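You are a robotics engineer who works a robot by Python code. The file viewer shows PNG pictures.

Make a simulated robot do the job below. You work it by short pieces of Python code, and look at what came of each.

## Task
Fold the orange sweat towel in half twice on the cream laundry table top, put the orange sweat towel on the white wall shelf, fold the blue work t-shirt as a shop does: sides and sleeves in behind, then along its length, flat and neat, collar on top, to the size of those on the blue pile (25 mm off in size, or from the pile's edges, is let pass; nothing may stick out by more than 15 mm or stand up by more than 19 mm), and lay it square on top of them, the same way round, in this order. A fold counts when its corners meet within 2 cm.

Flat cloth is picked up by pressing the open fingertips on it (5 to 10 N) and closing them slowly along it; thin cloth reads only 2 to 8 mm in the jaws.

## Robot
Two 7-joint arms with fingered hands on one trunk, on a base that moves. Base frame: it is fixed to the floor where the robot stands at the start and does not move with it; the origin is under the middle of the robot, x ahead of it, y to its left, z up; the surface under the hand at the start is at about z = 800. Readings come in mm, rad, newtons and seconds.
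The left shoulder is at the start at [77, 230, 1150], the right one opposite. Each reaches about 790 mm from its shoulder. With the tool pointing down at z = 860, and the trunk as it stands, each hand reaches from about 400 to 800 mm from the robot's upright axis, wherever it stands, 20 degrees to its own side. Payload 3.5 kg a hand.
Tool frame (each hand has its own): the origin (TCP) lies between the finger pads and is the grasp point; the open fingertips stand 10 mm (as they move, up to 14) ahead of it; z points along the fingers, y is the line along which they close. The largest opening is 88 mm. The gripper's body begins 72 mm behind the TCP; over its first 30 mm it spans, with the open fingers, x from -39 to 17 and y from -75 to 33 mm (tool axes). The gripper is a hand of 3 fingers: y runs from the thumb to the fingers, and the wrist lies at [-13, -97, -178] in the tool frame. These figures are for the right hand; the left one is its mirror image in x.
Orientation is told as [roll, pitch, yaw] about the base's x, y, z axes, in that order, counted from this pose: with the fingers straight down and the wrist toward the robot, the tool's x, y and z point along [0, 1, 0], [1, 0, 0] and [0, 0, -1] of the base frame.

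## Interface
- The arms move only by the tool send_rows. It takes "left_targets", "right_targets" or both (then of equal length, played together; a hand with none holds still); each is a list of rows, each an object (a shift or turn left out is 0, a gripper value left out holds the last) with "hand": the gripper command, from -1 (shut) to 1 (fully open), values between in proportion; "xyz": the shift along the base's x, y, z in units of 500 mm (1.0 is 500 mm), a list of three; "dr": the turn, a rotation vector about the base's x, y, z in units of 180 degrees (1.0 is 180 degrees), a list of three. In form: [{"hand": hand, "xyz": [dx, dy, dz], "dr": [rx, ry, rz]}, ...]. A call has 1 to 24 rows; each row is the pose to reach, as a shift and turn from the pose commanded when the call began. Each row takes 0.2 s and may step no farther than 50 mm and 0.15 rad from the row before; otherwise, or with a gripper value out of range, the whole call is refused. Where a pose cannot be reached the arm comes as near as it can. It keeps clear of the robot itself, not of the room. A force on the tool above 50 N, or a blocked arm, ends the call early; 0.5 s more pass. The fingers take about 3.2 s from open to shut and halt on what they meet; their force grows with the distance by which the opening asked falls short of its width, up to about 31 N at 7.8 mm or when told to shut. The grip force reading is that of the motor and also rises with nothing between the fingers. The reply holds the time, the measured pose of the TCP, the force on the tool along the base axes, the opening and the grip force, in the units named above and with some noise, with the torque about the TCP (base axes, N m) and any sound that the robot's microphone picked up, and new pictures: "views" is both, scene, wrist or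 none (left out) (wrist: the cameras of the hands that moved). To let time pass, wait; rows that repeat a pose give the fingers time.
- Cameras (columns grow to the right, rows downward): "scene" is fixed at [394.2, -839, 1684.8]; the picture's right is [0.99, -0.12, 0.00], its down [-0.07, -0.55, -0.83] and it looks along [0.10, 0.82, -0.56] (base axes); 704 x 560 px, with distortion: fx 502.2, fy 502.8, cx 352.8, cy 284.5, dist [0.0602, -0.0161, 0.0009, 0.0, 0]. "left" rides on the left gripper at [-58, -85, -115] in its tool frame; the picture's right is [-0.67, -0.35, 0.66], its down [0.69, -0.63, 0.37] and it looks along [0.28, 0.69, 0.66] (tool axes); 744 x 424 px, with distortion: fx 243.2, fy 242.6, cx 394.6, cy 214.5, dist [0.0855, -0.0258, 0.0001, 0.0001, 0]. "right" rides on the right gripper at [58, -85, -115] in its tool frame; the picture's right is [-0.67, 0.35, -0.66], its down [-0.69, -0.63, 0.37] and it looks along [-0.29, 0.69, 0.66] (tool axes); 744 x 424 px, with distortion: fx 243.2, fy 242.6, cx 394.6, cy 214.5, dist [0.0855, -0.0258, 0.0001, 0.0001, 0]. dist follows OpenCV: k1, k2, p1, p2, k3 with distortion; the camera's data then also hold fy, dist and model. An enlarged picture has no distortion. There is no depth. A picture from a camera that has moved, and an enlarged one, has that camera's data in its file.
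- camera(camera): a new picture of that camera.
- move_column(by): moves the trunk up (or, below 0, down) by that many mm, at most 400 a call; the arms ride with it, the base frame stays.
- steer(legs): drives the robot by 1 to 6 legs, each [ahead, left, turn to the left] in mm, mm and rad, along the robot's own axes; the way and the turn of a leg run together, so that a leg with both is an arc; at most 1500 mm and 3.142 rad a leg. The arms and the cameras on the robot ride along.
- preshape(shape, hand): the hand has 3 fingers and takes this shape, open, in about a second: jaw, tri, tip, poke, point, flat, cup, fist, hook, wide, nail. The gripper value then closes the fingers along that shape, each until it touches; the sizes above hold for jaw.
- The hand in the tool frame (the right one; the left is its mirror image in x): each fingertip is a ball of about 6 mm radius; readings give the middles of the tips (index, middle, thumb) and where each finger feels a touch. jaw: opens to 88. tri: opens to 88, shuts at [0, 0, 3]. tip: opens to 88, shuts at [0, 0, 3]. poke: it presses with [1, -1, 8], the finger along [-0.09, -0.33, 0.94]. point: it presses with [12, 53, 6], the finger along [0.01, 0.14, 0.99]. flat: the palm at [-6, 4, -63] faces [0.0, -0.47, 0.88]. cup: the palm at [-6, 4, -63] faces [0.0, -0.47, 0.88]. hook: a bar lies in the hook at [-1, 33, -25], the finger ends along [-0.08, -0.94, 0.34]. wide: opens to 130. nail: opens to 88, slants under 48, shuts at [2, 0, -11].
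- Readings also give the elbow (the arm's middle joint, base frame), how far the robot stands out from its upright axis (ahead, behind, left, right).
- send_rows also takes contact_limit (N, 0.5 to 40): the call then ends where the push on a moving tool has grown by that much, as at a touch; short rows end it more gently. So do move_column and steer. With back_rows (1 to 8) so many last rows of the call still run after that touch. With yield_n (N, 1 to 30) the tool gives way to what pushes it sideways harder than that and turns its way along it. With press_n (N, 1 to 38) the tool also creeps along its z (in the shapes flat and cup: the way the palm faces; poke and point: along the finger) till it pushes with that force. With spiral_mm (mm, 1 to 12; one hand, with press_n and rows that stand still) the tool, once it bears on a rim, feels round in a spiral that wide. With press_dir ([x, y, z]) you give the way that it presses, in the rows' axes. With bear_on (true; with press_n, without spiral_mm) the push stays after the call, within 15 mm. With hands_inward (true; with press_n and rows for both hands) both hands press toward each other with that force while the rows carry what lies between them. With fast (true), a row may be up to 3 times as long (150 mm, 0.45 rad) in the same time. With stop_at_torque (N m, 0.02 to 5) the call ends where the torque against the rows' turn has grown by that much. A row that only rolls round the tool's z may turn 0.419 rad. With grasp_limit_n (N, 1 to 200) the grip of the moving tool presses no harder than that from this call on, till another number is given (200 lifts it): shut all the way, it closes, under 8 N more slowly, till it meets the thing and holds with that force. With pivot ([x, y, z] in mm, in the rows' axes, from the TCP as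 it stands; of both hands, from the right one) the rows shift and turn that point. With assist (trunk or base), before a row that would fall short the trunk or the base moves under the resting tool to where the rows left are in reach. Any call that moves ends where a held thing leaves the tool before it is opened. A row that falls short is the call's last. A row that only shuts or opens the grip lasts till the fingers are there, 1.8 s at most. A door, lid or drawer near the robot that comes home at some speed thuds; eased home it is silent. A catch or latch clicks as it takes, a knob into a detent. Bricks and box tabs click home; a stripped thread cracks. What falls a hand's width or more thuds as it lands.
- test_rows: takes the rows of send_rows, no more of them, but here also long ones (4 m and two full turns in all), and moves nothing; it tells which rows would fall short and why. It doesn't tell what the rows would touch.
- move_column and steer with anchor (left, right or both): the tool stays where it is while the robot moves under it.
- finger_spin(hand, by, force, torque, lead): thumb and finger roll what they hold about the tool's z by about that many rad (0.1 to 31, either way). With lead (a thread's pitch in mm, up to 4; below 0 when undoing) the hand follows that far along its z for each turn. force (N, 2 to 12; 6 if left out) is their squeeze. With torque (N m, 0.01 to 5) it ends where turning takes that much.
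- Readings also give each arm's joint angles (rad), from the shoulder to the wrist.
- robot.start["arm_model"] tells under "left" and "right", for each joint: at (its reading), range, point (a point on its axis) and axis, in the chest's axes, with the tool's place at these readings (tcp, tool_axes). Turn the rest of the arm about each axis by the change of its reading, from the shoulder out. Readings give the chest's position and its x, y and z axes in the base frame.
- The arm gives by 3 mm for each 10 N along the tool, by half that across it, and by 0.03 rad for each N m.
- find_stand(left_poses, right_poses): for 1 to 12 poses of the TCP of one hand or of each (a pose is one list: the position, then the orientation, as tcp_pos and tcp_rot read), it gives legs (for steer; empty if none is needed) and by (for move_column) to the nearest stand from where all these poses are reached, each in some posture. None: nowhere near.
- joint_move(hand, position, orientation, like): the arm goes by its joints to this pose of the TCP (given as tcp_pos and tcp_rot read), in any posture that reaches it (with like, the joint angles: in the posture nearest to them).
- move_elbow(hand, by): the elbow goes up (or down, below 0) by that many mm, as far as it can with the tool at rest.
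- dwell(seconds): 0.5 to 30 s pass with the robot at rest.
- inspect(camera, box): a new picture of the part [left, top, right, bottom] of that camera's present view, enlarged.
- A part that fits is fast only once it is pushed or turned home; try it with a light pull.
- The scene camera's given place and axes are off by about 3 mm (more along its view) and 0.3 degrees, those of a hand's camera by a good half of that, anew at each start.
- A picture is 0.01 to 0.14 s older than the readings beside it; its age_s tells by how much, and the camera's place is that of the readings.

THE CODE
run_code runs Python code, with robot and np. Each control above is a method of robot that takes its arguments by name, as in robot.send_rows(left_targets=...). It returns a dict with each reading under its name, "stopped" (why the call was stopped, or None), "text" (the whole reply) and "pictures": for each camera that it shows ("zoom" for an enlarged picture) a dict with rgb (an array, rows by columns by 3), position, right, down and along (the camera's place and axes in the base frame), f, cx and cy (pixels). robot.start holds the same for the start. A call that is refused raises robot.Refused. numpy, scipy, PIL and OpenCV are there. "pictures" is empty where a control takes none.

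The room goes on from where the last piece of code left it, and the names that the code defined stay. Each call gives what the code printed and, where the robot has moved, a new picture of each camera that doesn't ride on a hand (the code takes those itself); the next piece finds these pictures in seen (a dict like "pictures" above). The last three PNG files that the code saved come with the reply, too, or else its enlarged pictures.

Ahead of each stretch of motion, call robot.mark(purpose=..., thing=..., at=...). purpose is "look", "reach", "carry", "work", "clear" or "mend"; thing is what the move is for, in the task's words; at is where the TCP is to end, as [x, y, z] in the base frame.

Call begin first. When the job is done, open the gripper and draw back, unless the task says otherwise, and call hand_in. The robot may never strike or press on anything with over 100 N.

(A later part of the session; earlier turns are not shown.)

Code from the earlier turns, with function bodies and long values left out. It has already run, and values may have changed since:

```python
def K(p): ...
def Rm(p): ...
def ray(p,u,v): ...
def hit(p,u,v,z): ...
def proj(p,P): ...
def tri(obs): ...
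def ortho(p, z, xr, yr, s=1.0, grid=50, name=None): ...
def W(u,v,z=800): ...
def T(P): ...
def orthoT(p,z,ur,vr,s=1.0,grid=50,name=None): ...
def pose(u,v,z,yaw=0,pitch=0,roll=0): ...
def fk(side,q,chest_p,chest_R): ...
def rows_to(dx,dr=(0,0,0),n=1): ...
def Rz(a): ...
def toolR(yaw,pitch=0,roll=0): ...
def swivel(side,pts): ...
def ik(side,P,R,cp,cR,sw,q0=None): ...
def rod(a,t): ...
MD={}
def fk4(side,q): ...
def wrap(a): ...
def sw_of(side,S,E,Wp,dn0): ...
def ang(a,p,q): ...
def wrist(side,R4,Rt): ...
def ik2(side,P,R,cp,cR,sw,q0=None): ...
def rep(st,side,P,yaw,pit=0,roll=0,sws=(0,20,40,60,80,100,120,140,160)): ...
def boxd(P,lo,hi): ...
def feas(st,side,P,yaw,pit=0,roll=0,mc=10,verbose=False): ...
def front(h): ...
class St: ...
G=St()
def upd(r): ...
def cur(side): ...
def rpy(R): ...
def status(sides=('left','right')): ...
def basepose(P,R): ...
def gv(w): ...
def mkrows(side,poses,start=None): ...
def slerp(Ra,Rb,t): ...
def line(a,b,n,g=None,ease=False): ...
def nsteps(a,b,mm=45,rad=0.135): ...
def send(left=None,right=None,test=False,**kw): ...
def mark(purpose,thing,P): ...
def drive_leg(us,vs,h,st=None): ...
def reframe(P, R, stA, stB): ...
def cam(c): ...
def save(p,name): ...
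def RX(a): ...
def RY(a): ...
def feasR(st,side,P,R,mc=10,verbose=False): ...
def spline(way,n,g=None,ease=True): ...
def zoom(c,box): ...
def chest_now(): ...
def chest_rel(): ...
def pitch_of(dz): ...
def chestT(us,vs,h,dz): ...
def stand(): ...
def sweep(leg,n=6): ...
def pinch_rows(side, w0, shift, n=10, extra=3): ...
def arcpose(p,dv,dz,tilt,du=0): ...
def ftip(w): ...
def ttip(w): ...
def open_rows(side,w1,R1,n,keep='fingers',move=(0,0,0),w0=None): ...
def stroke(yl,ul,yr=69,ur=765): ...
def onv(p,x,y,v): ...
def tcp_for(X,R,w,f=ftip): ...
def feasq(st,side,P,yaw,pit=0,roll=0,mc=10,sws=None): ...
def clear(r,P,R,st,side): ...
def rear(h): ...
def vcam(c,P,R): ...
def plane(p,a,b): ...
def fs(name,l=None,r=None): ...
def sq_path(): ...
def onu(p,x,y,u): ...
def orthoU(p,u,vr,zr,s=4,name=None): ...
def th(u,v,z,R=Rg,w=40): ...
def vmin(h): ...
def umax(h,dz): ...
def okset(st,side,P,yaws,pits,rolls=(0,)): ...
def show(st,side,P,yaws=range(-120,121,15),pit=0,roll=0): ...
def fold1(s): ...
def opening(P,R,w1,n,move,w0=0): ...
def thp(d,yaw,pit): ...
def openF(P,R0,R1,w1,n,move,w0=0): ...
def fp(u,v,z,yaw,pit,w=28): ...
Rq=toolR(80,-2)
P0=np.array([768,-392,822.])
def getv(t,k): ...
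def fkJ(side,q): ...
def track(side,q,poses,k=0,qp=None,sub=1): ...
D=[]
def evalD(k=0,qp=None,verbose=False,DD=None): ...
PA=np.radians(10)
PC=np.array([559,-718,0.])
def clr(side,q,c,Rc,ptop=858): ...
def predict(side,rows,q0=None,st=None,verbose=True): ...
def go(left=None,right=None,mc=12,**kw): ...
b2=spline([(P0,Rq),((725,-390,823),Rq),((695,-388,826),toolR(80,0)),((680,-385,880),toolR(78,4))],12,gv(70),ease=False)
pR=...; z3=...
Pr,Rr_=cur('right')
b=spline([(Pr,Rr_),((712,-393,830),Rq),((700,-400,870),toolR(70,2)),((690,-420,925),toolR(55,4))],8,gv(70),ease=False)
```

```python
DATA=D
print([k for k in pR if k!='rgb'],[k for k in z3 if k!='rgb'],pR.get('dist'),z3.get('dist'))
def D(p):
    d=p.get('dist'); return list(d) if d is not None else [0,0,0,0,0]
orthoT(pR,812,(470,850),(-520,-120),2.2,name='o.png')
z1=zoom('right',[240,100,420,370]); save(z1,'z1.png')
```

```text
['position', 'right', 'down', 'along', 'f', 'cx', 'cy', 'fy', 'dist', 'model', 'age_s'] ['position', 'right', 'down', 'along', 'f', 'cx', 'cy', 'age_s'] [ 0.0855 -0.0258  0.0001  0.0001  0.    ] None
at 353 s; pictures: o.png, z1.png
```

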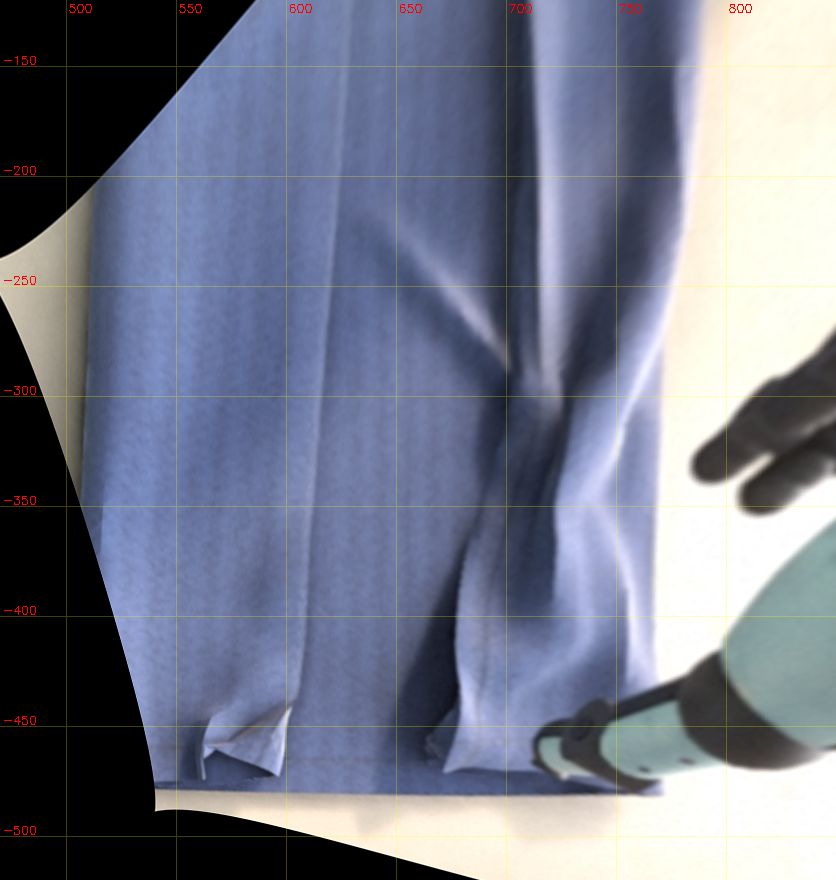

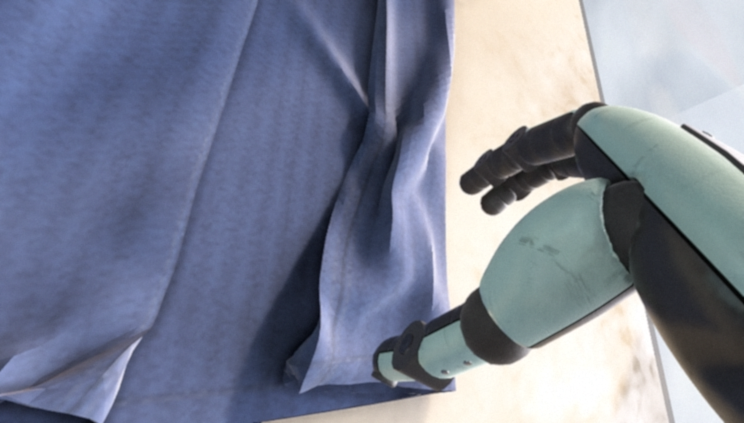

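```python
C0=np.array([645,-137.]); C1=np.array([645,-60.]); A0=88.7
def spin(t,L=200,z=(814,812)):
    a=np.radians(A0*(1-t)); c=C0+(C1-C0)*t; d=np.array([np.cos(a),np.sin(a)])*L
    return (np.r_[c+d,z[0]],toolR(-18-70*t,-2.5),gv(10)),(np.r_[c-d,z[1]],toolR(112-58*t,-2.5),gv(10))
l0,r0=spin(0)
Pl,Rl=cur('left'); Pr,Rr_=cur('right')
a=spline([(Pl,Rl),(l0[0]+np.array([-3,-5,40]),toolR(-22,-2)),(l0[0]+np.array([0,0,4]),l0[1])],12,gv(10))
b=spline([(Pr,Rr_),(r0[0]+np.array([3,-5,40]),toolR(106,-2)),(r0[0]+np.array([0,0,4]),r0[1])],12,gv(10))
ts=[0.6*t+0.4*(3*t*t-2*t**3) for t in np.arange(1,19)/18]
a2=[spin(t)[0] for t in ts]; b2=[spin(t)[1] for t in ts]
pl=predict('left',a+a2); pr=predict('right',b+b2)
def armgap(pl,pr):
    return min((np.linalg.norm(x['X'][:,None]-y['X'][None],axis=2)-x['rad'][:,None]-y['rad'][None]).min() for x,y in zip(pl['cs'],pr['cs']))
print(armgap(pl,pr),[round(float(x['jm']),2) for x in pl['cs']],[round(float(x['jm']),2) for x in pr['cs']])
t=send(left=a[1::2]+a2,right=b[1::2]+b2,test=True)
```

```text
pred left {'table': 80, 'pile': 573, 'shelf': 12, 'wall': 153, 'jm': 0.11} j 4 E [580. 137. 974.] q [ 1.71  0.79 -1.06  0.9   2.52 -1.6  -0.68] step 0.17
 pred right {'table': 103, 'pile': 90, 'shelf': 457, 'wall': 641, 'jm': -0.14} j 4 E [ 592. -340. 1073.] q [ 2.22  0.29 -1.46  2.3   1.4  -1.58  2.23] step 0.34
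92.79676506919404 [0.25, 0.25, 0.24, 0.23, 0.22, 0.2, 0.18, 0.16, 0.15, 0.13, 0.12, 0.11, 0.17, 0.24, 0.31, 0.4, 0.49, 0.59, 0.69, 0.79, 0.71, 0.64, 0.58, 0.53, 0.48, 0.45, 0.41, 0.38, 0.36, 0.34] [0.48, 0.47, 0.43, 0.39, 0.35, 0.32, 0.29, 0.26, 0.24, 0.22, 0.22, 0.24, 0.29, 0.35, 0.33, 0.24, 0.16, 0.07, -0.0, -0.07, -0.11, -0.14, -0.14, -0.12, -0.08, -0.03, 0.03, 0.09, 0.16, 0.21]
right hand would fall short: row 14, 15, 16, 17, 18, 19, 20, 21, 22, 23, 24 (row 14: joint 4 at its end (1 is at the shoulder); short by 21.0 mm and 0.052 rad; the last pose is in reach with the trunk moved by 50.0 mm; with assist the robot looks for a place from which the rows are in reach)
at 353 s; pictures: scene
```

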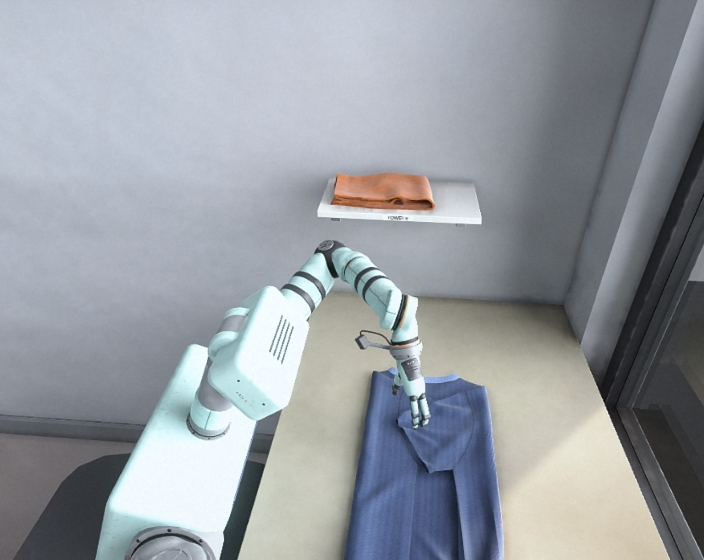

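```python
def spin(t,Ll=175,Lr=200,z=(814,812),yl=(-5,-72),yr=(108,50)):
    a=np.radians(A0*(1-t)); c=C0+(C1-C0)*t; d=np.array([np.cos(a),np.sin(a)])
    return (np.r_[c+d*Ll,z[0]],toolR(yl[0]+(yl[1]-yl[0])*t,-2.5),gv(10)),(np.r_[c-d*Lr,z[1]],toolR(yr[0]+(yr[1]-yr[0])*t,-2.5),gv(10))
def qat(side,st):
    # joint angles after driving / moving the trunk to st (the hand rides)
    s0=stand(); P,R=reframe(*cur(side),s0,st); q=np.array(G.last[side+'_joint angles']); c,Rc=chestT(*st)
    P0,R0,_,_=fkJ(side,q); P1,R1=Rc.T@(P-c),Rc.T@R
    return track(side,q,[(P0+(P1-P0)*i/6,slerp(R0,R1,i/6)) for i in range(1,7)])[-1],P,R
def plan_spin(st):
    l0,r0=spin(0); ql,Pl,Rl=qat('left',st); qr,Pr,Rr_=qat('right',st)
    a=spline([(Pl,Rl),(l0[0]+np.array([-3,-5,40]),l0[1]),(l0[0]+np.array([0,0,4]),l0[1])],12,gv(10))
    b=spline([(Pr,Rr_),(r0[0]+np.array([3,-5,40]),r0[1]),(r0[0]+np.array([0,0,4]),r0[1])],12,gv(10))
    pl=predict('left',a+[spin(t)[0] for t in ts],ql,st); pr=predict('right',b+[spin(t)[1] for t in ts],qr,st); print('gap',armgap(pl,pr))
for st in ((100,-150,2,-118),(100,-100,2,-118),(100,-150,2,-60),(110,-100,2,-50),(120,-60,2,-40)):
    print(st); plan_spin(st)
```

```text
(100, -150, 2, -118)
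 pred left {'table': 74, 'pile': 562, 'shelf': 20, 'wall': 116, 'jm': 0.27} j 4 E [533. 147. 968.] q [ 1.75  0.62 -1.02  0.78  2.26 -1.4  -0.47] step 0.17
 pred right {'table': 108, 'pile': 91, 'shelf': 453, 'wall': 636, 'jm': -0.09} j 4 E [ 549. -375. 1057.] q [ 2.11  0.58 -1.48  2.41  1.34 -1.52  2.07] step 0.33
gap 147.19672690950603
(100, -100, 2, -118)
 pred left {'table': 74, 'pile': 562, 'shelf': 18, 'wall': 69, 'jm': 0.26} j 4 E [538. 160. 970.] q [ 1.8   0.51 -1.03  0.7   2.21 -1.37 -0.44] step 0.17
 pred right {'table': 110, 'pile': 102, 'shelf': 453, 'wall': 636, 'jm': -0.18} j 4 E [ 546. -380. 1045.] q [ 2.02  0.75 -1.45  2.56  1.33 -1.55  2.03] step 0.35
gap 182.0967355796784
(100, -150, 2, -60)
 pred left {'table': 111, 'pile': 559, 'shelf': -37, 'wall': 123, 'jm': 0.13} j 4 E [ 506.  117. 1014.] q [ 1.63  0.48 -1.12  0.56  2.32 -1.34 -0.67] step 0.39
 pred right {'table': 110, 'pile': 114, 'shelf': 453, 'wall': 636, 'jm': 0.04} j 4 E [ 524. -399. 1018.] q [ 1.66  0.53 -1.47  2.3   1.12 -1.58  1.88] step 0.35
gap 126.11651933805163
(110, -100, 2, -50)
 pred left {'table': 108, 'pile': 567, 'shelf': -55, 'wall': 77, 'jm': -1.76} j 5 E [ 287.  356. 1276.] q [ 2.64  1.44 -0.19  1.87  4.62 -1.49 -0.19] step 2.37
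 pred right {'table': 109, 'pile': 125, 'shelf': 453, 'wall': 636, 'jm': -0.04} j 4 E [ 515. -405. 1003.] q [ 1.5   0.67 -1.45  2.44  1.05 -1.61  1.82] step 0.39
gap 195.28450567206016
(120, -60, 2, -40)
 pred left {'table': 104, 'pile': 560, 'shelf': -65, 'wall': 41, 'jm': -0.05} j 4 E [ 502.   80. 1039.] q [ 1.7   0.06 -1.03 -0.01  2.32 -1.32 -0.88] step 0.42
 pred right {'table': 101, 'pile': 127, 'shelf': 453, 'wall': 636, 'jm': -0.09} j 4 E [ 498. -413.  994.] q [ 1.35  0.8  -1.43  2.54  0.97 -1.6   1.73] step 0.41
gap 143.1200670538285
at 353 s; pictures: none, as the robot has not moved
```

```python
def spin(t,Ll=175,Lr=185,z=(814,812),yl=(-5,-72),yr=(108,58)):
    a=np.radians(A0*(1-t)); c=C0+(C1-C0)*np.array([t,np.sin(t*np.pi/2)])+np.array([32*np.sin(np.pi*t),0]); d=np.array([np.cos(a),np.sin(a)])
    return (np.r_[c+d*Ll,z[0]],toolR(yl[0]+(yl[1]-yl[0])*t,-2.5),gv(10)),(np.r_[c-d*Lr,z[1]],toolR(yr[0]+(yr[1]-yr[0])*t**1.3,-2.5),gv(10))
for st in ((165,-210,2,-118),(120,-200,2,-118),(100,-170,2,-118),(100,-190,2,-85)):
    print(st); plan_spin(st)
```

```text
(165, -210, 2, -118)
 pred left {'table': 78, 'pile': 562, 'shelf': 18, 'wall': 163, 'jm': 0.04} j 4 E [555. 193. 971.] q [ 1.63  0.99 -1.07  1.32  2.27 -1.27 -0.35] step 0.18
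 pred right {'table': 100, 'pile': 85, 'shelf': 460, 'wall': 643, 'jm': 0.06} j 4 E [ 599. -358. 1073.] q [ 2.22  0.35 -1.49  2.28  1.34 -1.44  2.07] step 0.28
gap 104.66225042598077
(120, -200, 2, -118)
 pred left {'table': 72, 'pile': 562, 'shelf': 22, 'wall': 163, 'jm': 0.2} j 4 E [535. 153. 966.] q [ 1.68  0.81 -1.03  0.99  2.3  -1.39 -0.45] step 0.18
 pred right {'table': 104, 'pile': 83, 'shelf': 460, 'wall': 643, 'jm': 0.16} j 4 E [ 563. -387. 1070.] q [ 2.18  0.47 -1.51  2.25  1.31 -1.32  1.88] step 0.28
gap 127.36131665763293
(100, -170, 2, -118)
 pred left {'table': 73, 'pile': 562, 'shelf': 22, 'wall': 134, 'jm': 0.27} j 4 E [530. 139. 967.] q [ 1.74  0.66 -1.    0.79  2.27 -1.42 -0.48] step 0.19
 pred right {'table': 106, 'pile': 85, 'shelf': 460, 'wall': 643, 'jm': 0.1} j 5 E [ 547. -398. 1066.] q [ 2.13  0.6  -1.52  2.31  1.29 -1.28  1.8 ] step 0.28
gap 146.14577857263538
(100, -190, 2, -85)
 pred left {'table': 99, 'pile': 562, 'shelf': -8, 'wall': 158, 'jm': 0.32} j 4 E [517.  96. 994.] q [ 1.67  0.56 -1.01  0.55  2.32 -1.43 -0.68] step 0.21
 pred right {'table': 110, 'pile': 98, 'shelf': 460, 'wall': 643, 'jm': 0.18} j 5 E [ 539. -405. 1054.] q [ 1.93  0.5  -1.52  2.19  1.18 -1.3   1.73] step 0.29
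gap 118.40198620155587
at 353 s; pictures: none, as the robot has not moved
```

```python
spin.__defaults__=(180,180,(814,812),(-22,-88),(108,58))
l0,r0=spin(0); Pl,Rl=cur('left'); Pr,Rr_=cur('right')
a=spline([(Pl,Rl),(l0[0]+np.array([-3,-5,40]),l0[1]),(l0[0]+np.array([0,0,4]),l0[1])],12,gv(10))
b=spline([(Pr,Rr_),(r0[0]+np.array([3,-5,40]),r0[1]),(r0[0]+np.array([0,0,3]),r0[1])],12,gv(10))
a2=[spin(t)[0] for t in ts]; b2=[spin(t)[1] for t in ts]
pl=predict('left',a+a2); pr=predict('right',b+b2); print(armgap(pl,pr))
t=send(left=a[1::2]+a2,right=b[1::2]+b2,test=True)
if 'every row' in t['text']:
    mark('reach','blue work t-shirt',l0[0])
    go(left=a,right=b,mc=8)
    pR=cam('right'); save(pR,'r.png')
```

```text
pred left {'table': 78, 'pile': 569, 'shelf': 16, 'wall': 155, 'jm': 0.1} j 4 E [570. 161. 972.] q [ 1.67  0.87 -1.06  1.07  2.5  -1.54 -0.63] step 0.18
 pred right {'table': 103, 'pile': 88, 'shelf': 460, 'wall': 644, 'jm': 0.07} j 4 E [ 598. -362. 1076.] q [ 2.21  0.37 -1.49  2.28  1.34 -1.43  2.05] step 0.28
108.0382759168051
every row is in reach
 pred left {'table': 102, 'pile': 592, 'shelf': 16, 'wall': 155, 'jm': 0.1} j 4 E [ 380.  314. 1050.] q [ 1.47  1.74 -1.13  2.4   1.42 -0.98  1.13] step 0.1
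 pred right {'table': 103, 'pile': 88, 'shelf': 705, 'wall': 901, 'jm': 0.23} j 5 E [ 526. -652. 1023.] q [ 1.71  1.32 -1.31  1.99  2.54 -1.18 -0.67] step 0.09
every row is in reach
t 356.0 stopped None stand [ 165.  -210.5    2.  -118. ]
  left [649.1  43.1 818.1] rpy [ -0.1  -2.5 -22.2] F [ 1.3 -0.5  1.9] w 9.0 gf 0.1 el [ 378.  316. 1049.] q [ 1.45  1.74 -1.1   2.4   1.42 -0.98  1.12]
  right [ 640.9 -317.   815. ] rpy [ -0.1  -2.2 107.8] F [ 0.5 -2.9  1.2] w 10.8 gf 0.0 el [ 524. -651. 1028.] q [ 1.74  1.33 -1.33  2.    2.53 -1.16 -0.68]
at 356 s; pictures: scene, r.png
```

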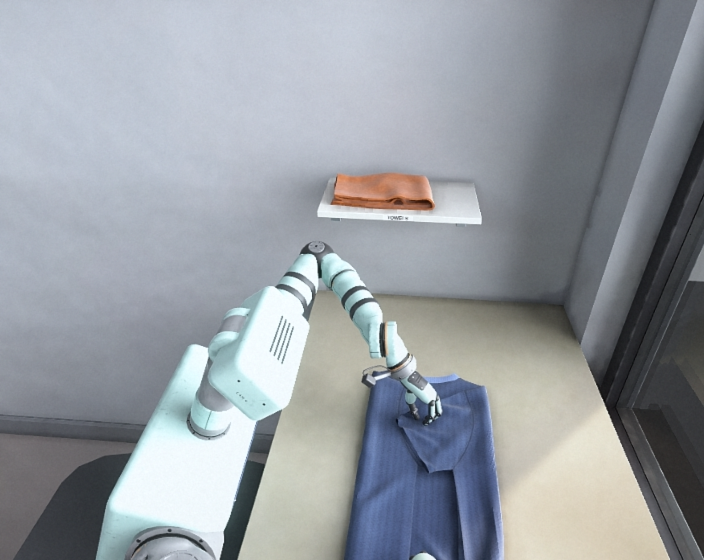

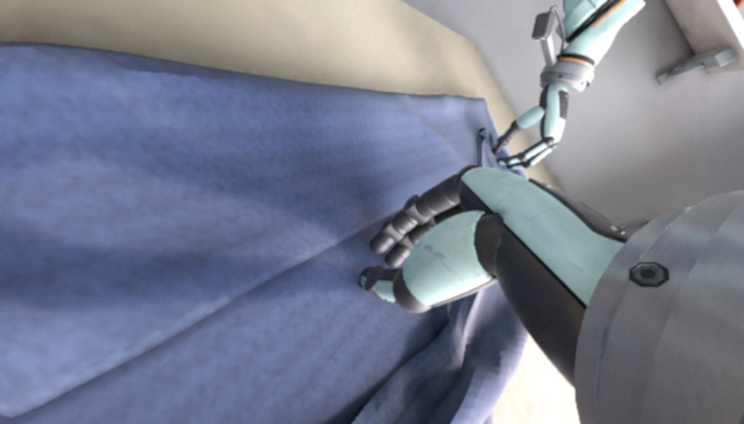

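```python
def spinrows(tt):
    zl,zr=cur('left')[0][2],cur('right')[0][2]
    return [spin(t,z=(zl,zr))[0] for t in tt],[spin(t,z=(zl,zr))[1] for t in tt]
mark('work','blue work t-shirt',spin(1)[0][0])
a2,b2=spinrows([0,0,0,0,0]+ts[:6])
go(left=a2,right=b2,mc=8,press_n=5)
pS=cam('scene'); orthoT(pS,812,(430,930),(-300,260),1.5,name='o.png')
pR=cam('right'); save(pR,'r.png'); pL=cam('left'); save(pL,'l.png')
```

```text
pred left {'table': 101, 'pile': 593, 'shelf': 32, 'wall': 154, 'jm': 0.11} j 4 E [ 445.  293. 1015.] q [ 1.5   1.49 -1.11  1.84  1.95 -0.94  0.18] step 0.17
 pred right {'table': 103, 'pile': 91, 'shelf': 657, 'wall': 850, 'jm': 0.25} j 4 E [ 538. -636. 1042.] q [ 1.84  1.28 -1.42  2.26  2.14 -0.86 -0.2 ] step 0.15
every row is in reach
t 358.8 stopped None stand [ 164.9 -210.4    2.  -118. ]
  left [755.6  57.1 816.5] rpy [ -0.   -2.5 -41.8] F [-0.1  1.7  3.8] w 9.9 gf 0.0 el [ 443.  294. 1011.] q [ 1.48  1.48 -1.08  1.84  1.93 -0.94  0.19]
  right [ 585.7 -259.9  812.3] rpy [ 0.2 -2.8 97.6] F [ 1.8 -2.6  0.9] w 11.1 gf 0.1 el [ 536. -637. 1037.] q [ 1.82  1.28 -1.4   2.26  2.13 -0.86 -0.2 ]
at 359 s; pictures: scene, o.png, r.png, l.png
```

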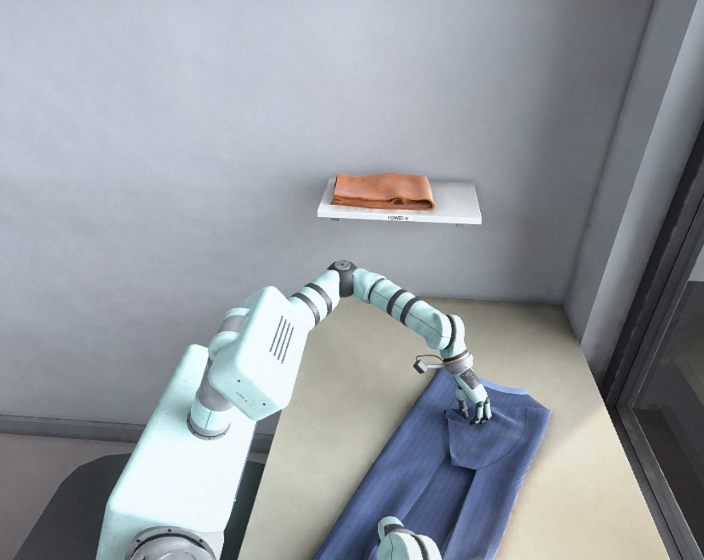

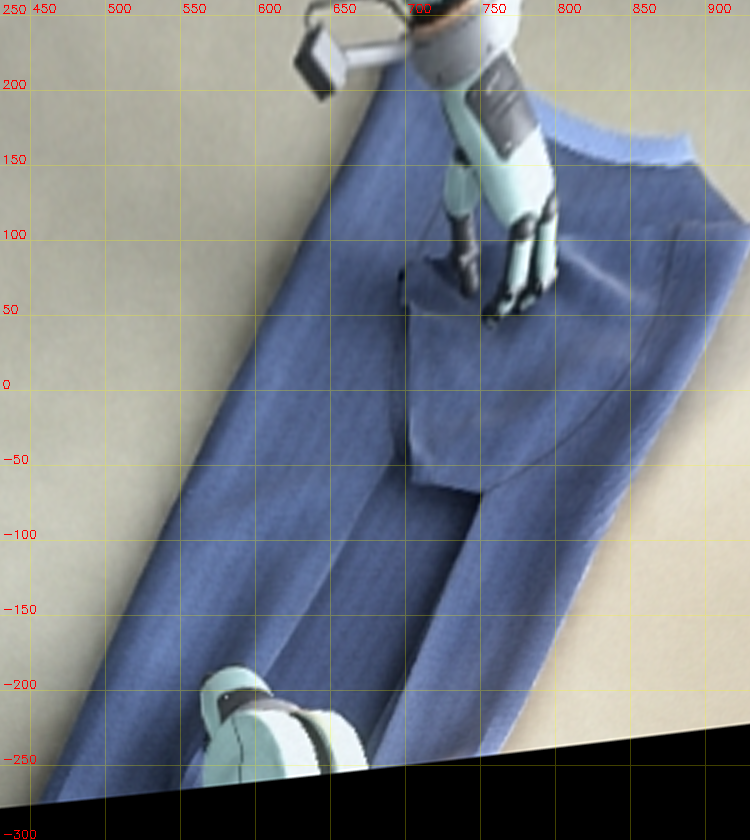

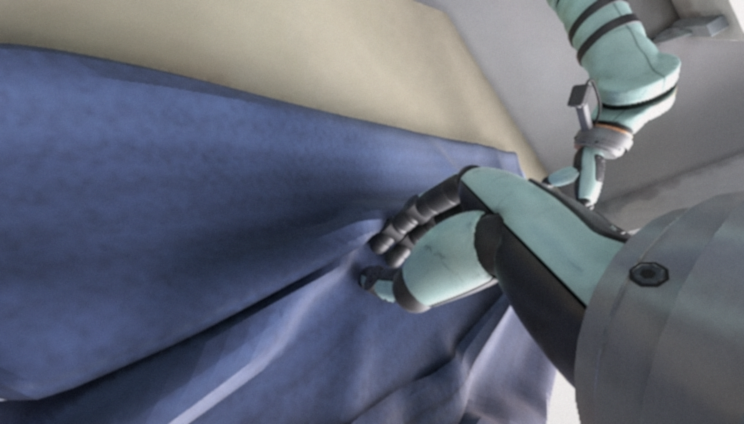

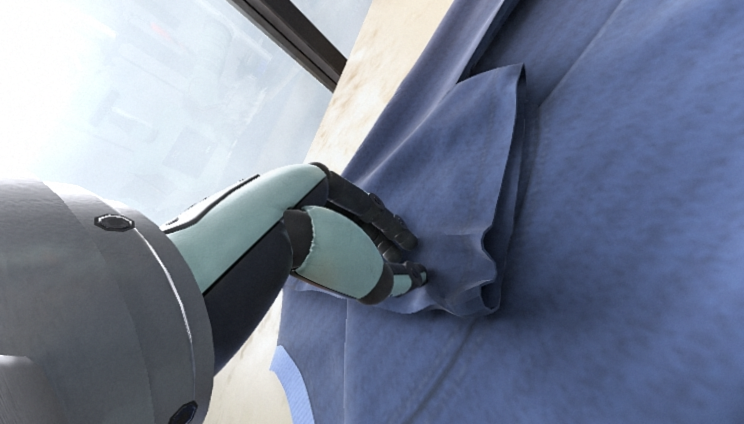

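```python
a2,b2=spinrows([ts[5]]*3+ts[6:])
go(left=a2,right=b2,mc=8,press_n=7)
pS=cam('scene'); orthoT(pS,812,(260,1060),(-300,200),1.2,name='o.png')
pR=cam('right'); save(pR,'r.png'); pL=cam('left'); save(pL,'l.png')
```

```text
pred left {'table': 75, 'pile': 569, 'shelf': 73, 'wall': 176, 'jm': 0.39} j 5 E [570. 161. 969.] q [ 1.66  0.86 -1.02  1.08  2.48 -1.56 -0.6 ] step 0.15
 pred right {'table': 105, 'pile': 99, 'shelf': 459, 'wall': 644, 'jm': 0.07} j 4 E [ 598. -362. 1078.] q [ 2.22  0.37 -1.49  2.28  1.34 -1.42  2.05] step 0.28
every row is in reach
t 362.4 stopped None stand [ 164.9 -210.5    2.  -118. ]
  left [826.1 -59.9 815.7] rpy [  0.3  -2.7 -88.2] F [0.5 2.1 4.6] w 11.1 gf 0.1 el [569. 160. 964.] q [ 1.65  0.85 -0.98  1.07  2.45 -1.58 -0.6 ]
  right [464.4 -59.4 811.3] rpy [-0.2 -2.3 57.8] F [ 1.9 -5.3  6.6] w 5.4 gf 0.3 el [ 598. -361. 1068.] q [ 2.19  0.36 -1.47  2.28  1.35 -1.47  2.05]
at 363 s; pictures: scene, o.png, r.png, l.png
```

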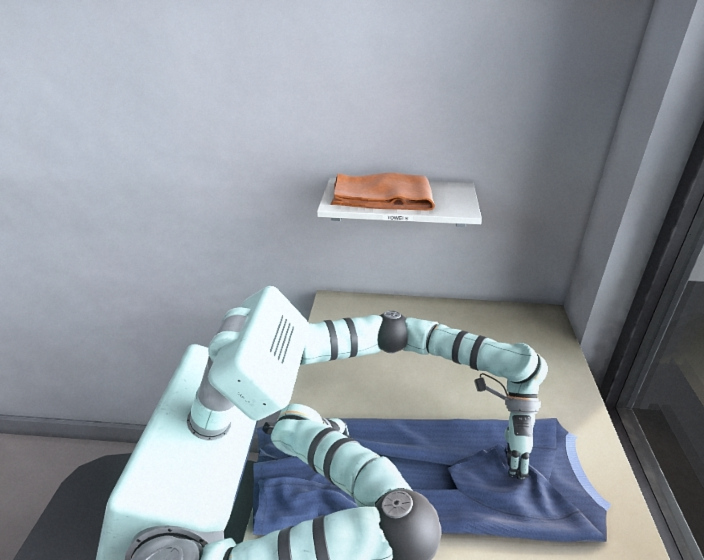

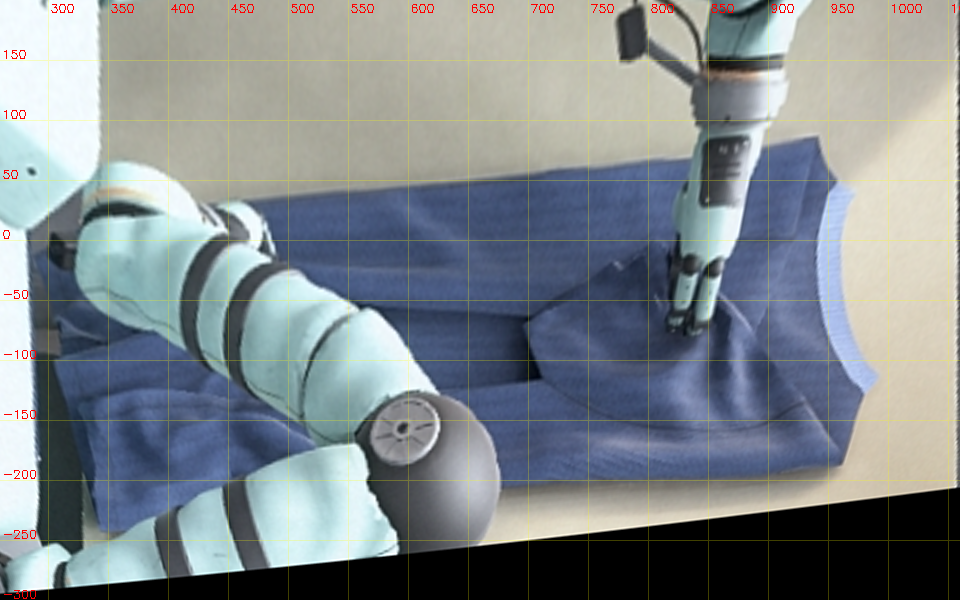

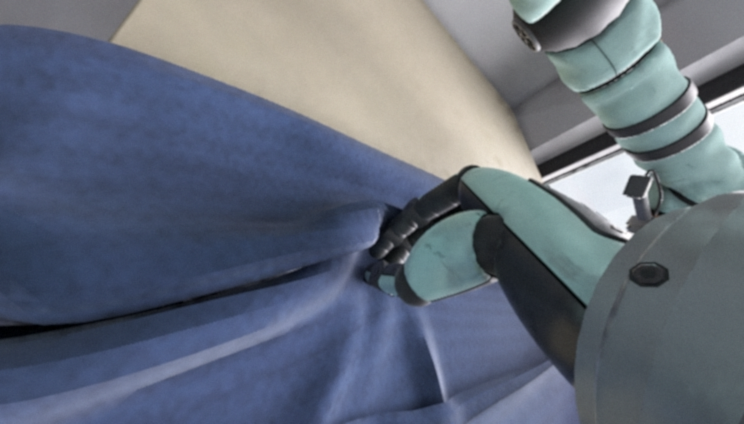

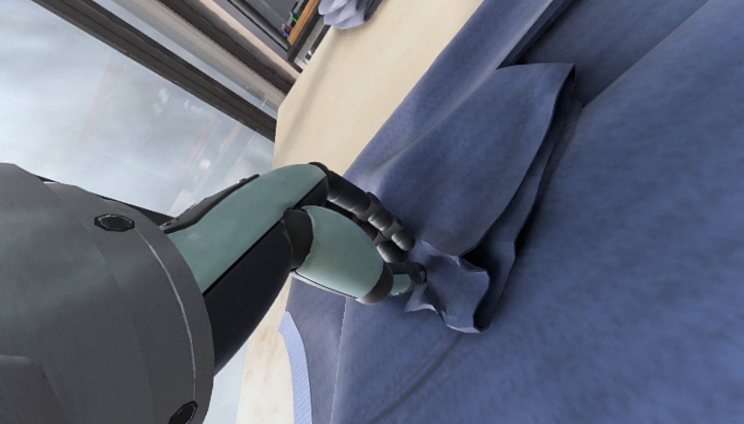

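```python
Pl,Rl=cur('left'); Pr,Rr_=cur('right')
a2=line((Pl,Rl),(Pl+np.array([2,-15,0]),toolR(-104,-2.5)),6,gv(10)); b2=line((Pr,Rr_),(Pr+np.array([0,15,0]),toolR(28,-2.5)),6,gv(10))
if go(left=a2,right=b2,mc=8,press_n=7):
    Pl,Rl=cur('left'); Pr,Rr_=cur('right')
    a=spline([(Pl,Rl),(Pl+np.array([0,0,30]),Rl),(Pl+np.array([-40,25,115]),toolR(-75,-10))],8,gv(24)); b=spline([(Pr,Rr_),(Pr+np.array([0,0,30]),Rr_),(Pr+np.array([30,-40,115]),toolR(38,-6))],8,gv(24))
    mark('clear','blue work t-shirt',a[-1][0])
    go(left=a,right=b,mc=8)
pS=cam('scene'); orthoT(pS,812,(260,1060),(-300,200),1.2,name='o.png')
pR=cam('right'); save(pR,'r.png'); pL=cam('left'); save(pL,'l.png')
```

```text
pred left {'table': 71, 'pile': 556, 'shelf': 186, 'wall': 318, 'jm': 0.25} j 5 E [590. 108. 970.] q [ 1.73  0.68 -0.99  0.78  2.61 -1.89 -0.78] step 0.06
 pred right {'table': 112, 'pile': 168, 'shelf': 411, 'wall': 592, 'jm': 0.25} j 4 E [ 555. -290. 1115.] q [ 2.43  0.16 -1.53  2.13  1.66 -1.71  2.69] step 0.12
right hand would fall short: row 4, 5, 6 (row 4: the arm would meet the robot's body; short by 2.0 mm and 0.052 rad; the last pose is in reach with the trunk moved by 50.0 mm; with assist the robot looks for a place from which the rows are in reach)
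NOT SENT
at 363 s; pictures: scene, o.png, r.png, l.png
```

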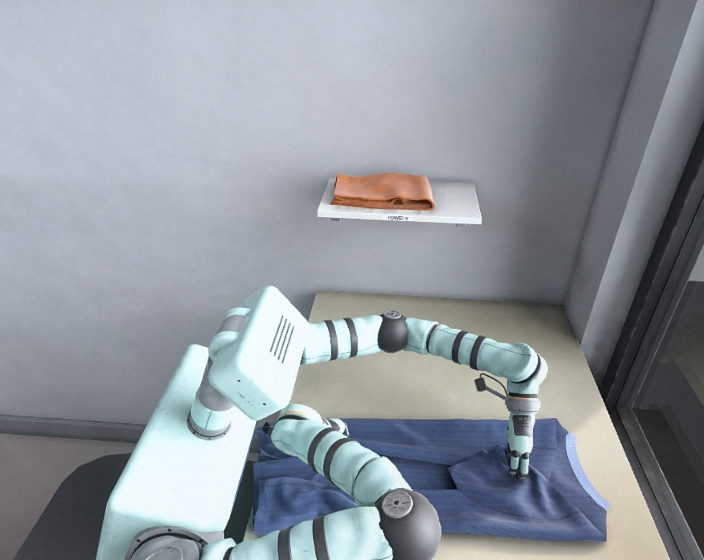

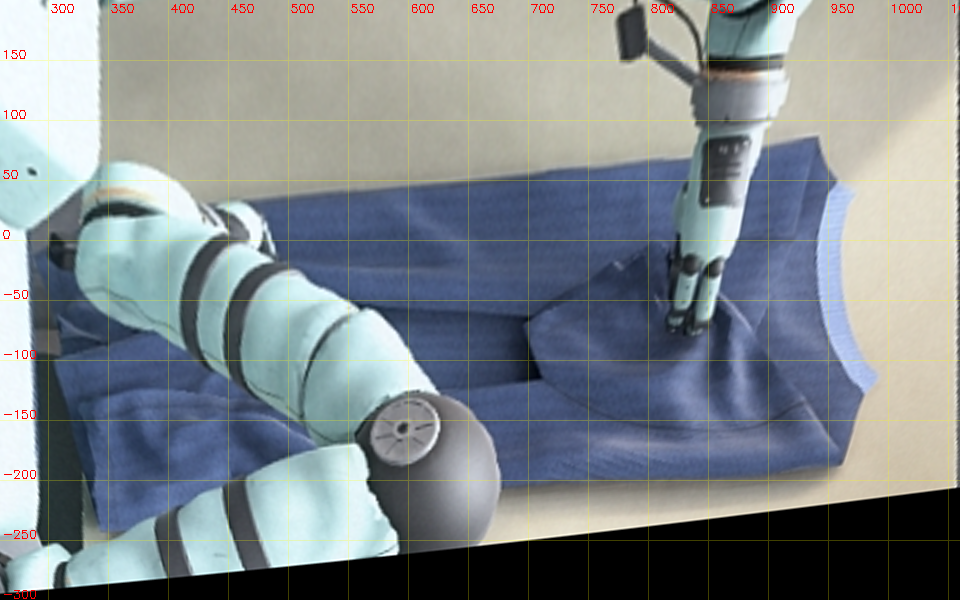

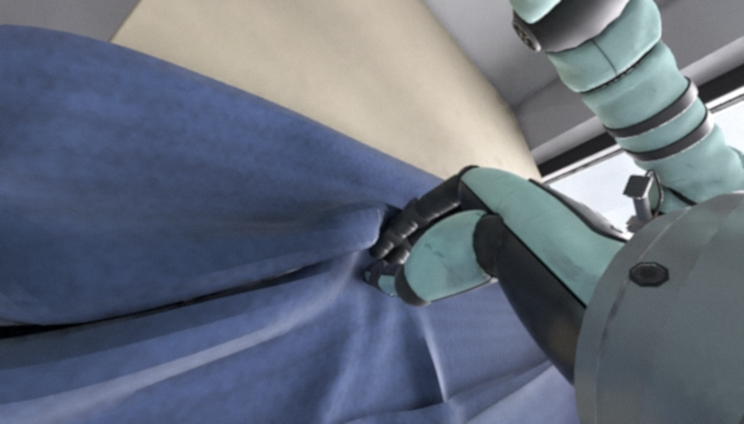

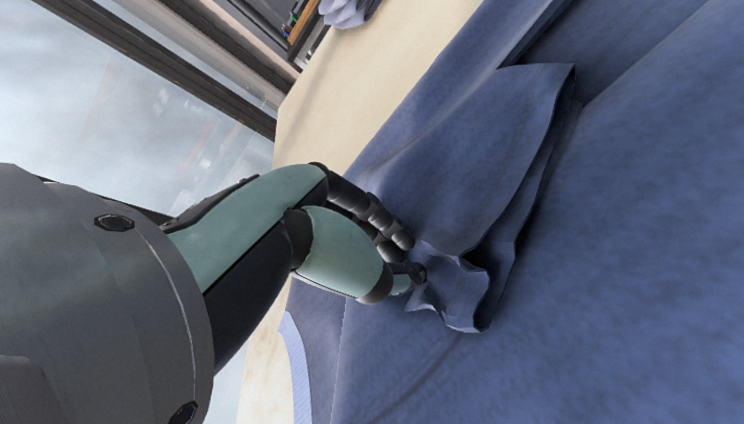

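```python
Pl,Rl=cur('left'); Pr,Rr_=cur('right')
a2=line((Pl,Rl),(Pl+np.array([6,-19,0]),toolR(-104,-2.5)),6,gv(10)); b2=line((Pr,Rr_),(Pr+np.array([4,9,0]),toolR(46,-2.5)),6,gv(10))
if go(left=a2,right=b2,mc=8,press_n=7):
    Pl,Rl=cur('left'); Pr,Rr_=cur('right')
    a=spline([(Pl,Rl),(Pl+np.array([0,0,30]),Rl),(Pl+np.array([-40,25,115]),toolR(-75,-10))],8,gv(24)); b=spline([(Pr,Rr_),(Pr+np.array([3,0,30]),Rr_),(Pr+np.array([60,-50,115]),toolR(46,-4))],8,gv(24))
    mark('clear','blue work t-shirt',a[-1][0])
    go(left=a,right=b,mc=8)
pS=cam('scene'); orthoT(pS,812,(260,1060),(-300,200),1.2,name='o.png')
pR=cam('right'); save(pR,'r.png'); pL=cam('left'); save(pL,'l.png')
```

```text
pred left {'table': 71, 'pile': 552, 'shelf': 187, 'wall': 319, 'jm': 0.25} j 5 E [592.  99. 971.] q [ 1.74  0.65 -0.99  0.73  2.61 -1.9  -0.79] step 0.07
 pred right {'table': 112, 'pile': 168, 'shelf': 439, 'wall': 622, 'jm': 0.24} j 4 E [ 587. -332. 1085.] q [ 2.27  0.28 -1.5   2.22  1.44 -1.58  2.31] step 0.05
every row is in reach
t 364.4 stopped None stand [ 165.  -210.5    2.  -118. ]
  left [832.4 -79.6 815.3] rpy [   0.1   -2.6 -104. ] F [-0.9  1.4  5.5] w 11.1 gf 0.0 el [591.  98. 970.] q [ 1.74  0.65 -0.97  0.72  2.6  -1.9  -0.79]
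  right [467.9 -50.  811.5] rpy [ 0.1 -2.4 45.9] F [-0.  -4.3  5.2] w 5.4 gf 0.8 el [ 585. -333. 1085.] q [ 2.27  0.28 -1.5   2.22  1.44 -1.59  2.32]
 pred left {'table': 89, 'pile': 557, 'shelf': 110, 'wall': 254, 'jm': 0.22} j 5 E [ 536.  215. 1010.] q [ 1.71  1.1  -0.91  1.41  2.46 -1.43 -0.26] step 0.12
 pred right {'table': 114, 'pile': 170, 'shelf': 429, 'wall': 622, 'jm': 0.25} j 4 E [ 586. -444. 1133.] q [ 2.32  0.67 -1.27  2.27  1.73 -1.53  1.94] step 0.07
every row is in reach
t 367.2 stopped None stand [ 164.9 -210.5    2.  -118. ]
  left [792.  -54.7 928.4] rpy [ -0.4  -9.5 -74.9] F [0.6 0.1 1.8] w 24.9 gf 0.0 el [541. 209. 986.] q [ 1.62  1.03 -0.74  1.41  2.38 -1.54 -0.16]
  right [528.9 -99.9 923.5] rpy [ 0.1 -4.2 46.2] F [-2.  -2.7  0.9] w 24.0 gf 0.0 el [ 583. -444. 1135.] q [ 2.33  0.68 -1.28  2.27  1.71 -1.51  1.94]
at 367 s; pictures: scene, o.png, r.png, l.png
```

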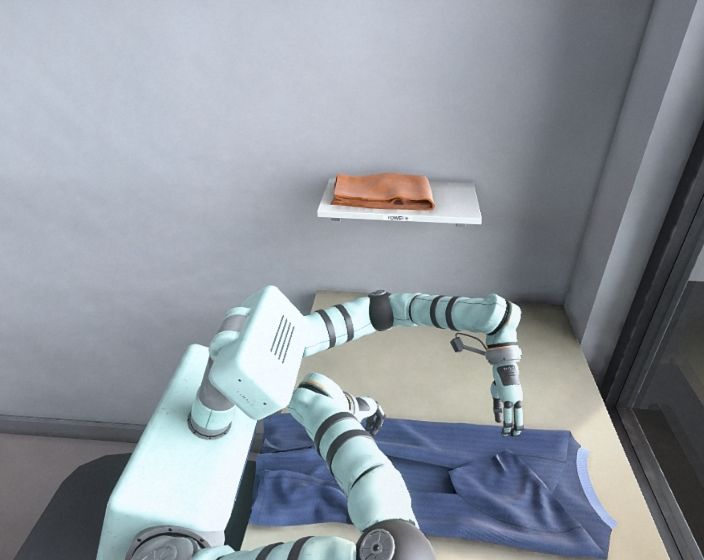

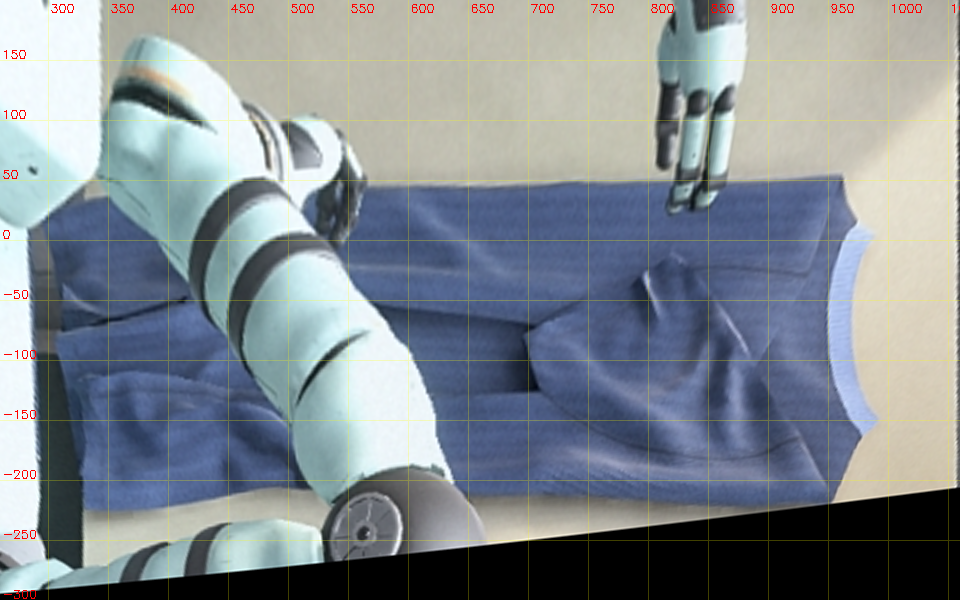

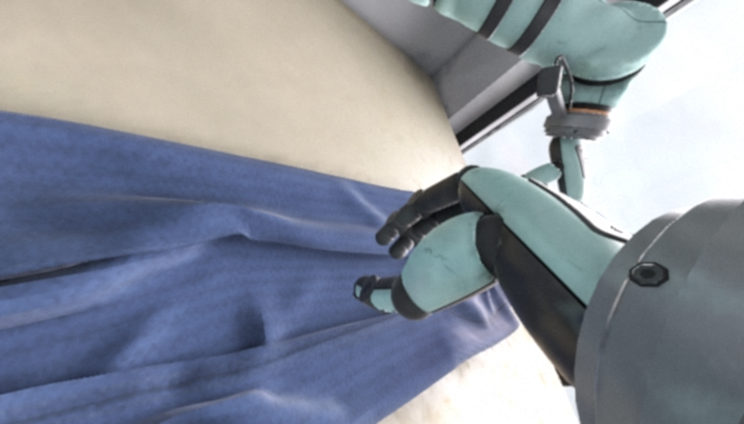

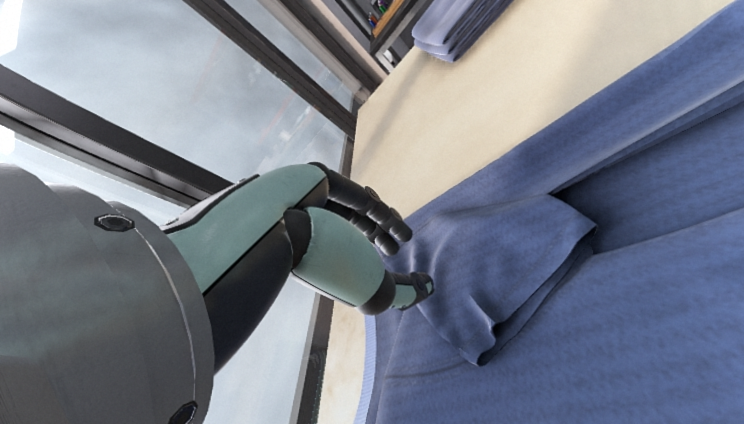

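```python
def ug(side,u,v,z,yaw,pit,w): R=toolR(yaw,pit); return (tcp_for((u,v,z),R,w),R)
stB=(-80,-78,0,-20)
ql,Pl,Rl=qat('left',stB); qr,Pr,Rr_=qat('right',stB); print(np.round(Pl),np.round(Pr))
c,Rc=chestT(*stB)
for s,q in(('left',ql),('right',qr)): x=clr(s,q,c,Rc); print(s,{k:np.round(v) for k,v in x.items() if k in('table','shelf','wall','E')})
Lg=ug('left',335,18,840,-28,-52,60); Rg_=ug('right',345,-188,840,28,-52,60)
a=spline([(Pl,Rl),((400,50,930),toolR(-45,-35)),Lg],16,gv(60)); b=spline([(Pr,Rr_),((310,-120,930),toolR(35,-30)),Rg_],16,gv(60))
pl=predict('left',a,ql,stB); pr=predict('right',b,qr,stB); print(armgap(pl,pr))
for s,g in(('left',Lg),('right',Rg_)): print(s,feasR(stB,s,g[0],g[1]))
print(robot.find_stand.__doc__)
```

```text
[ 552.   56. 1026.] [ 288.   20. 1022.]
left {'table': np.float64(210.0), 'shelf': np.float64(14.0), 'wall': np.float64(178.0), 'E': array([ 287.,  292., 1100.])}
right {'table': np.float64(322.0), 'shelf': np.float64(375.0), 'wall': np.float64(554.0), 'E': array([ 294., -340., 1230.])}
 pred left {'table': 115, 'pile': 726, 'shelf': 6, 'wall': 46, 'jm': 0.09} j 4 E [-102.  285.  832.] q [-0.21  0.46 -0.44  2.31 -0.19 -0.22  0.52] step 0.29
 pred right {'table': 124, 'pile': 169, 'shelf': 392, 'wall': 571, 'jm': -0.16} j 4 E [ 172. -551.  993.] q [ 0.96  1.13 -1.79  2.32 -0.72 -1.49  2.47] step 0.21
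204.76252234191855
left [0, 15, 30, 45, 60, 75, 90, 105, 120]
right [0, 15, 30, 45, 60, 75, 90, 105, 120]
None
at 367 s; pictures: none, as the robot has not moved
```

```python
for stB in ((-110,-75,0,-10),(-110,-75,0,-50)):
    ql,Pl,Rl=qat('left',stB); qr,Pr,Rr_=qat('right',stB)
    a=spline([(Pl,Rl),((410,50,930),toolR(-45,-32)),ug('left',338,18,875,-28,-50,60),Lg],18,gv(60)); b=spline([(Pr,Rr_),((370,-110,940),toolR(35,-25)),ug('right',348,-186,875,28,-48,60),Rg_],18,gv(60))
    pl=predict('left',a,ql,stB); pr=predict('right',b,qr,stB); print(armgap(pl,pr))
    print(np.round(np.array(pl['qs'])[::3],2)); print(np.round(np.array(pr['qs'])[::3],2))
```

```text
pred left {'table': 134, 'pile': 725, 'shelf': 17, 'wall': 61, 'jm': 0.13} j 4 E [-101.  286.  832.] q [-0.11  0.45 -0.44  2.2  -0.21 -0.22  0.58] step 0.27
 pred right {'table': 126, 'pile': 215, 'shelf': 391, 'wall': 563, 'jm': 0.07} j 4 E [  90. -557.  968.] q [ 0.65  1.11 -1.36  2.21 -0.86 -1.11  2.3 ] step 0.22
209.40333502169995
[[ 1.46  0.89 -0.78  1.2   2.35 -1.49 -0.32]
 [ 1.26  1.03 -0.73  1.55  2.13 -1.14 -0.21]
 [ 1.04  1.15 -0.72  1.88  1.72 -0.76  0.04]
 [ 0.72  1.13 -0.61  2.16  0.98 -0.62  0.6 ]
 [ 0.27  0.83 -0.45  2.36  0.39 -0.69  0.75]
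 [-0.05  0.52 -0.45  2.32 -0.07 -0.44  0.63]]
[[ 2.03  0.69 -1.34  2.17  1.53 -1.36  1.73]
 [ 1.86  0.83 -1.36  2.22  1.28 -1.3   1.68]
 [ 1.66  0.96 -1.37  2.27  0.96 -1.21  1.68]
 [ 1.4   1.09 -1.36  2.35  0.55 -1.14  1.75]
 [ 1.01  1.21 -1.34  2.45 -0.08 -1.1   1.93]
 [ 0.72  1.18 -1.34  2.34 -0.63 -1.11  2.17]]
 pred left {'table': 135, 'pile': 725, 'shelf': 25, 'wall': 48, 'jm': -0.04} j 4 E [-69. 323. 803.] q [-0.02  0.6  -0.49  2.39 -0.34 -0.44  0.9 ] step 0.26
 pred right {'table': 126, 'pile': 193, 'shelf': 392, 'wall': 564, 'jm': -0.09} j 4 E [ 117. -569.  953.] q [ 0.78  1.22 -1.4   2.4  -0.72 -1.22  2.25] step 0.22
205.99683423408317
[[ 1.5   0.97 -0.76  1.32  2.34 -1.48 -0.25]
 [ 1.33  1.1  -0.7   1.64  2.14 -1.17 -0.12]
 [ 1.13  1.24 -0.67  1.97  1.75 -0.8   0.15]
 [ 0.84  1.26 -0.57  2.27  1.03 -0.68  0.75]
 [ 0.41  0.99 -0.43  2.52  0.42 -0.86  1.  ]
 [ 0.07  0.68 -0.49  2.51 -0.14 -0.67  0.93]]
[[ 2.12  0.71 -1.32  2.22  1.58 -1.42  1.8 ]
 [ 1.97  0.87 -1.32  2.27  1.37 -1.36  1.73]
 [ 1.79  1.03 -1.31  2.35  1.08 -1.27  1.71]
 [ 1.54  1.18 -1.3   2.47  0.69 -1.23  1.79]
 [ 1.16  1.32 -1.32  2.6   0.07 -1.21  1.96]
 [ 0.86  1.29 -1.37  2.52 -0.49 -1.23  2.15]]
at 367 s; pictures: none, as the robot has not moved
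```

```python
st=stand(); s1=(50,-95,0.8,st[3])
legs=[drive_leg(*s1[:3]),drive_leg(-110,-72,0,s1)]
mark('reach','blue work t-shirt',Lg[0])
r=upd(robot.steer(legs=legs)); print(r['stopped']); status(['left','right'])
if not r['stopped']:
    r=upd(robot.move_column(by=116)); print(r['stopped']); status(['left','right'])
pS=cam('scene'); orthoT(pS,810,(260,1060),(-300,200),1.2,name='o.png')
pR=cam('right'); save(pR,'r.png'); pL=cam('left'); save(pL,'l.png')
```

```text
None
t 370.2 stopped None stand [-111.9  -68.2    0.5 -117. ]
  left [521.1  63.  927.6] rpy [ -0.2  -9.8 -76.8] F [-0.8  0.2  1.2] w 24.9 gf 0.1 el [278. 336. 985.] q [ 1.61  1.03 -0.73  1.42  2.38 -1.54 -0.17]
  right [257.2  26.7 923. ] rpy [ 0.  -4.1 44.3] F [ 0.6 -3.1 -0.8] w 24.0 gf 0.0 el [ 299. -319. 1135.] q [ 2.33  0.67 -1.28  2.27  1.71 -1.51  1.94]
None
t 372.2 stopped None stand [-111.8  -68.3    0.5   -1. ]
  left [ 522.    62.6 1041.9] rpy [ -0.3 -10.1 -76.9] F [-0.1 -0.1  0.2] w 24.9 gf 0.1 el [ 250.  280. 1100.] q [ 1.43  0.74 -0.58  1.06  2.26 -1.71 -0.28]
  right [ 257.9   26.5 1038. ] rpy [-0.3 -4.1 44.2] F [ 1.8 -2.4  0.2] w 24.0 gf 0.0 el [ 242. -333. 1275.] q [ 2.14  0.67 -1.43  2.16  1.57 -1.27  1.75]
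at 372 s; pictures: scene, o.png, r.png, l.png
```

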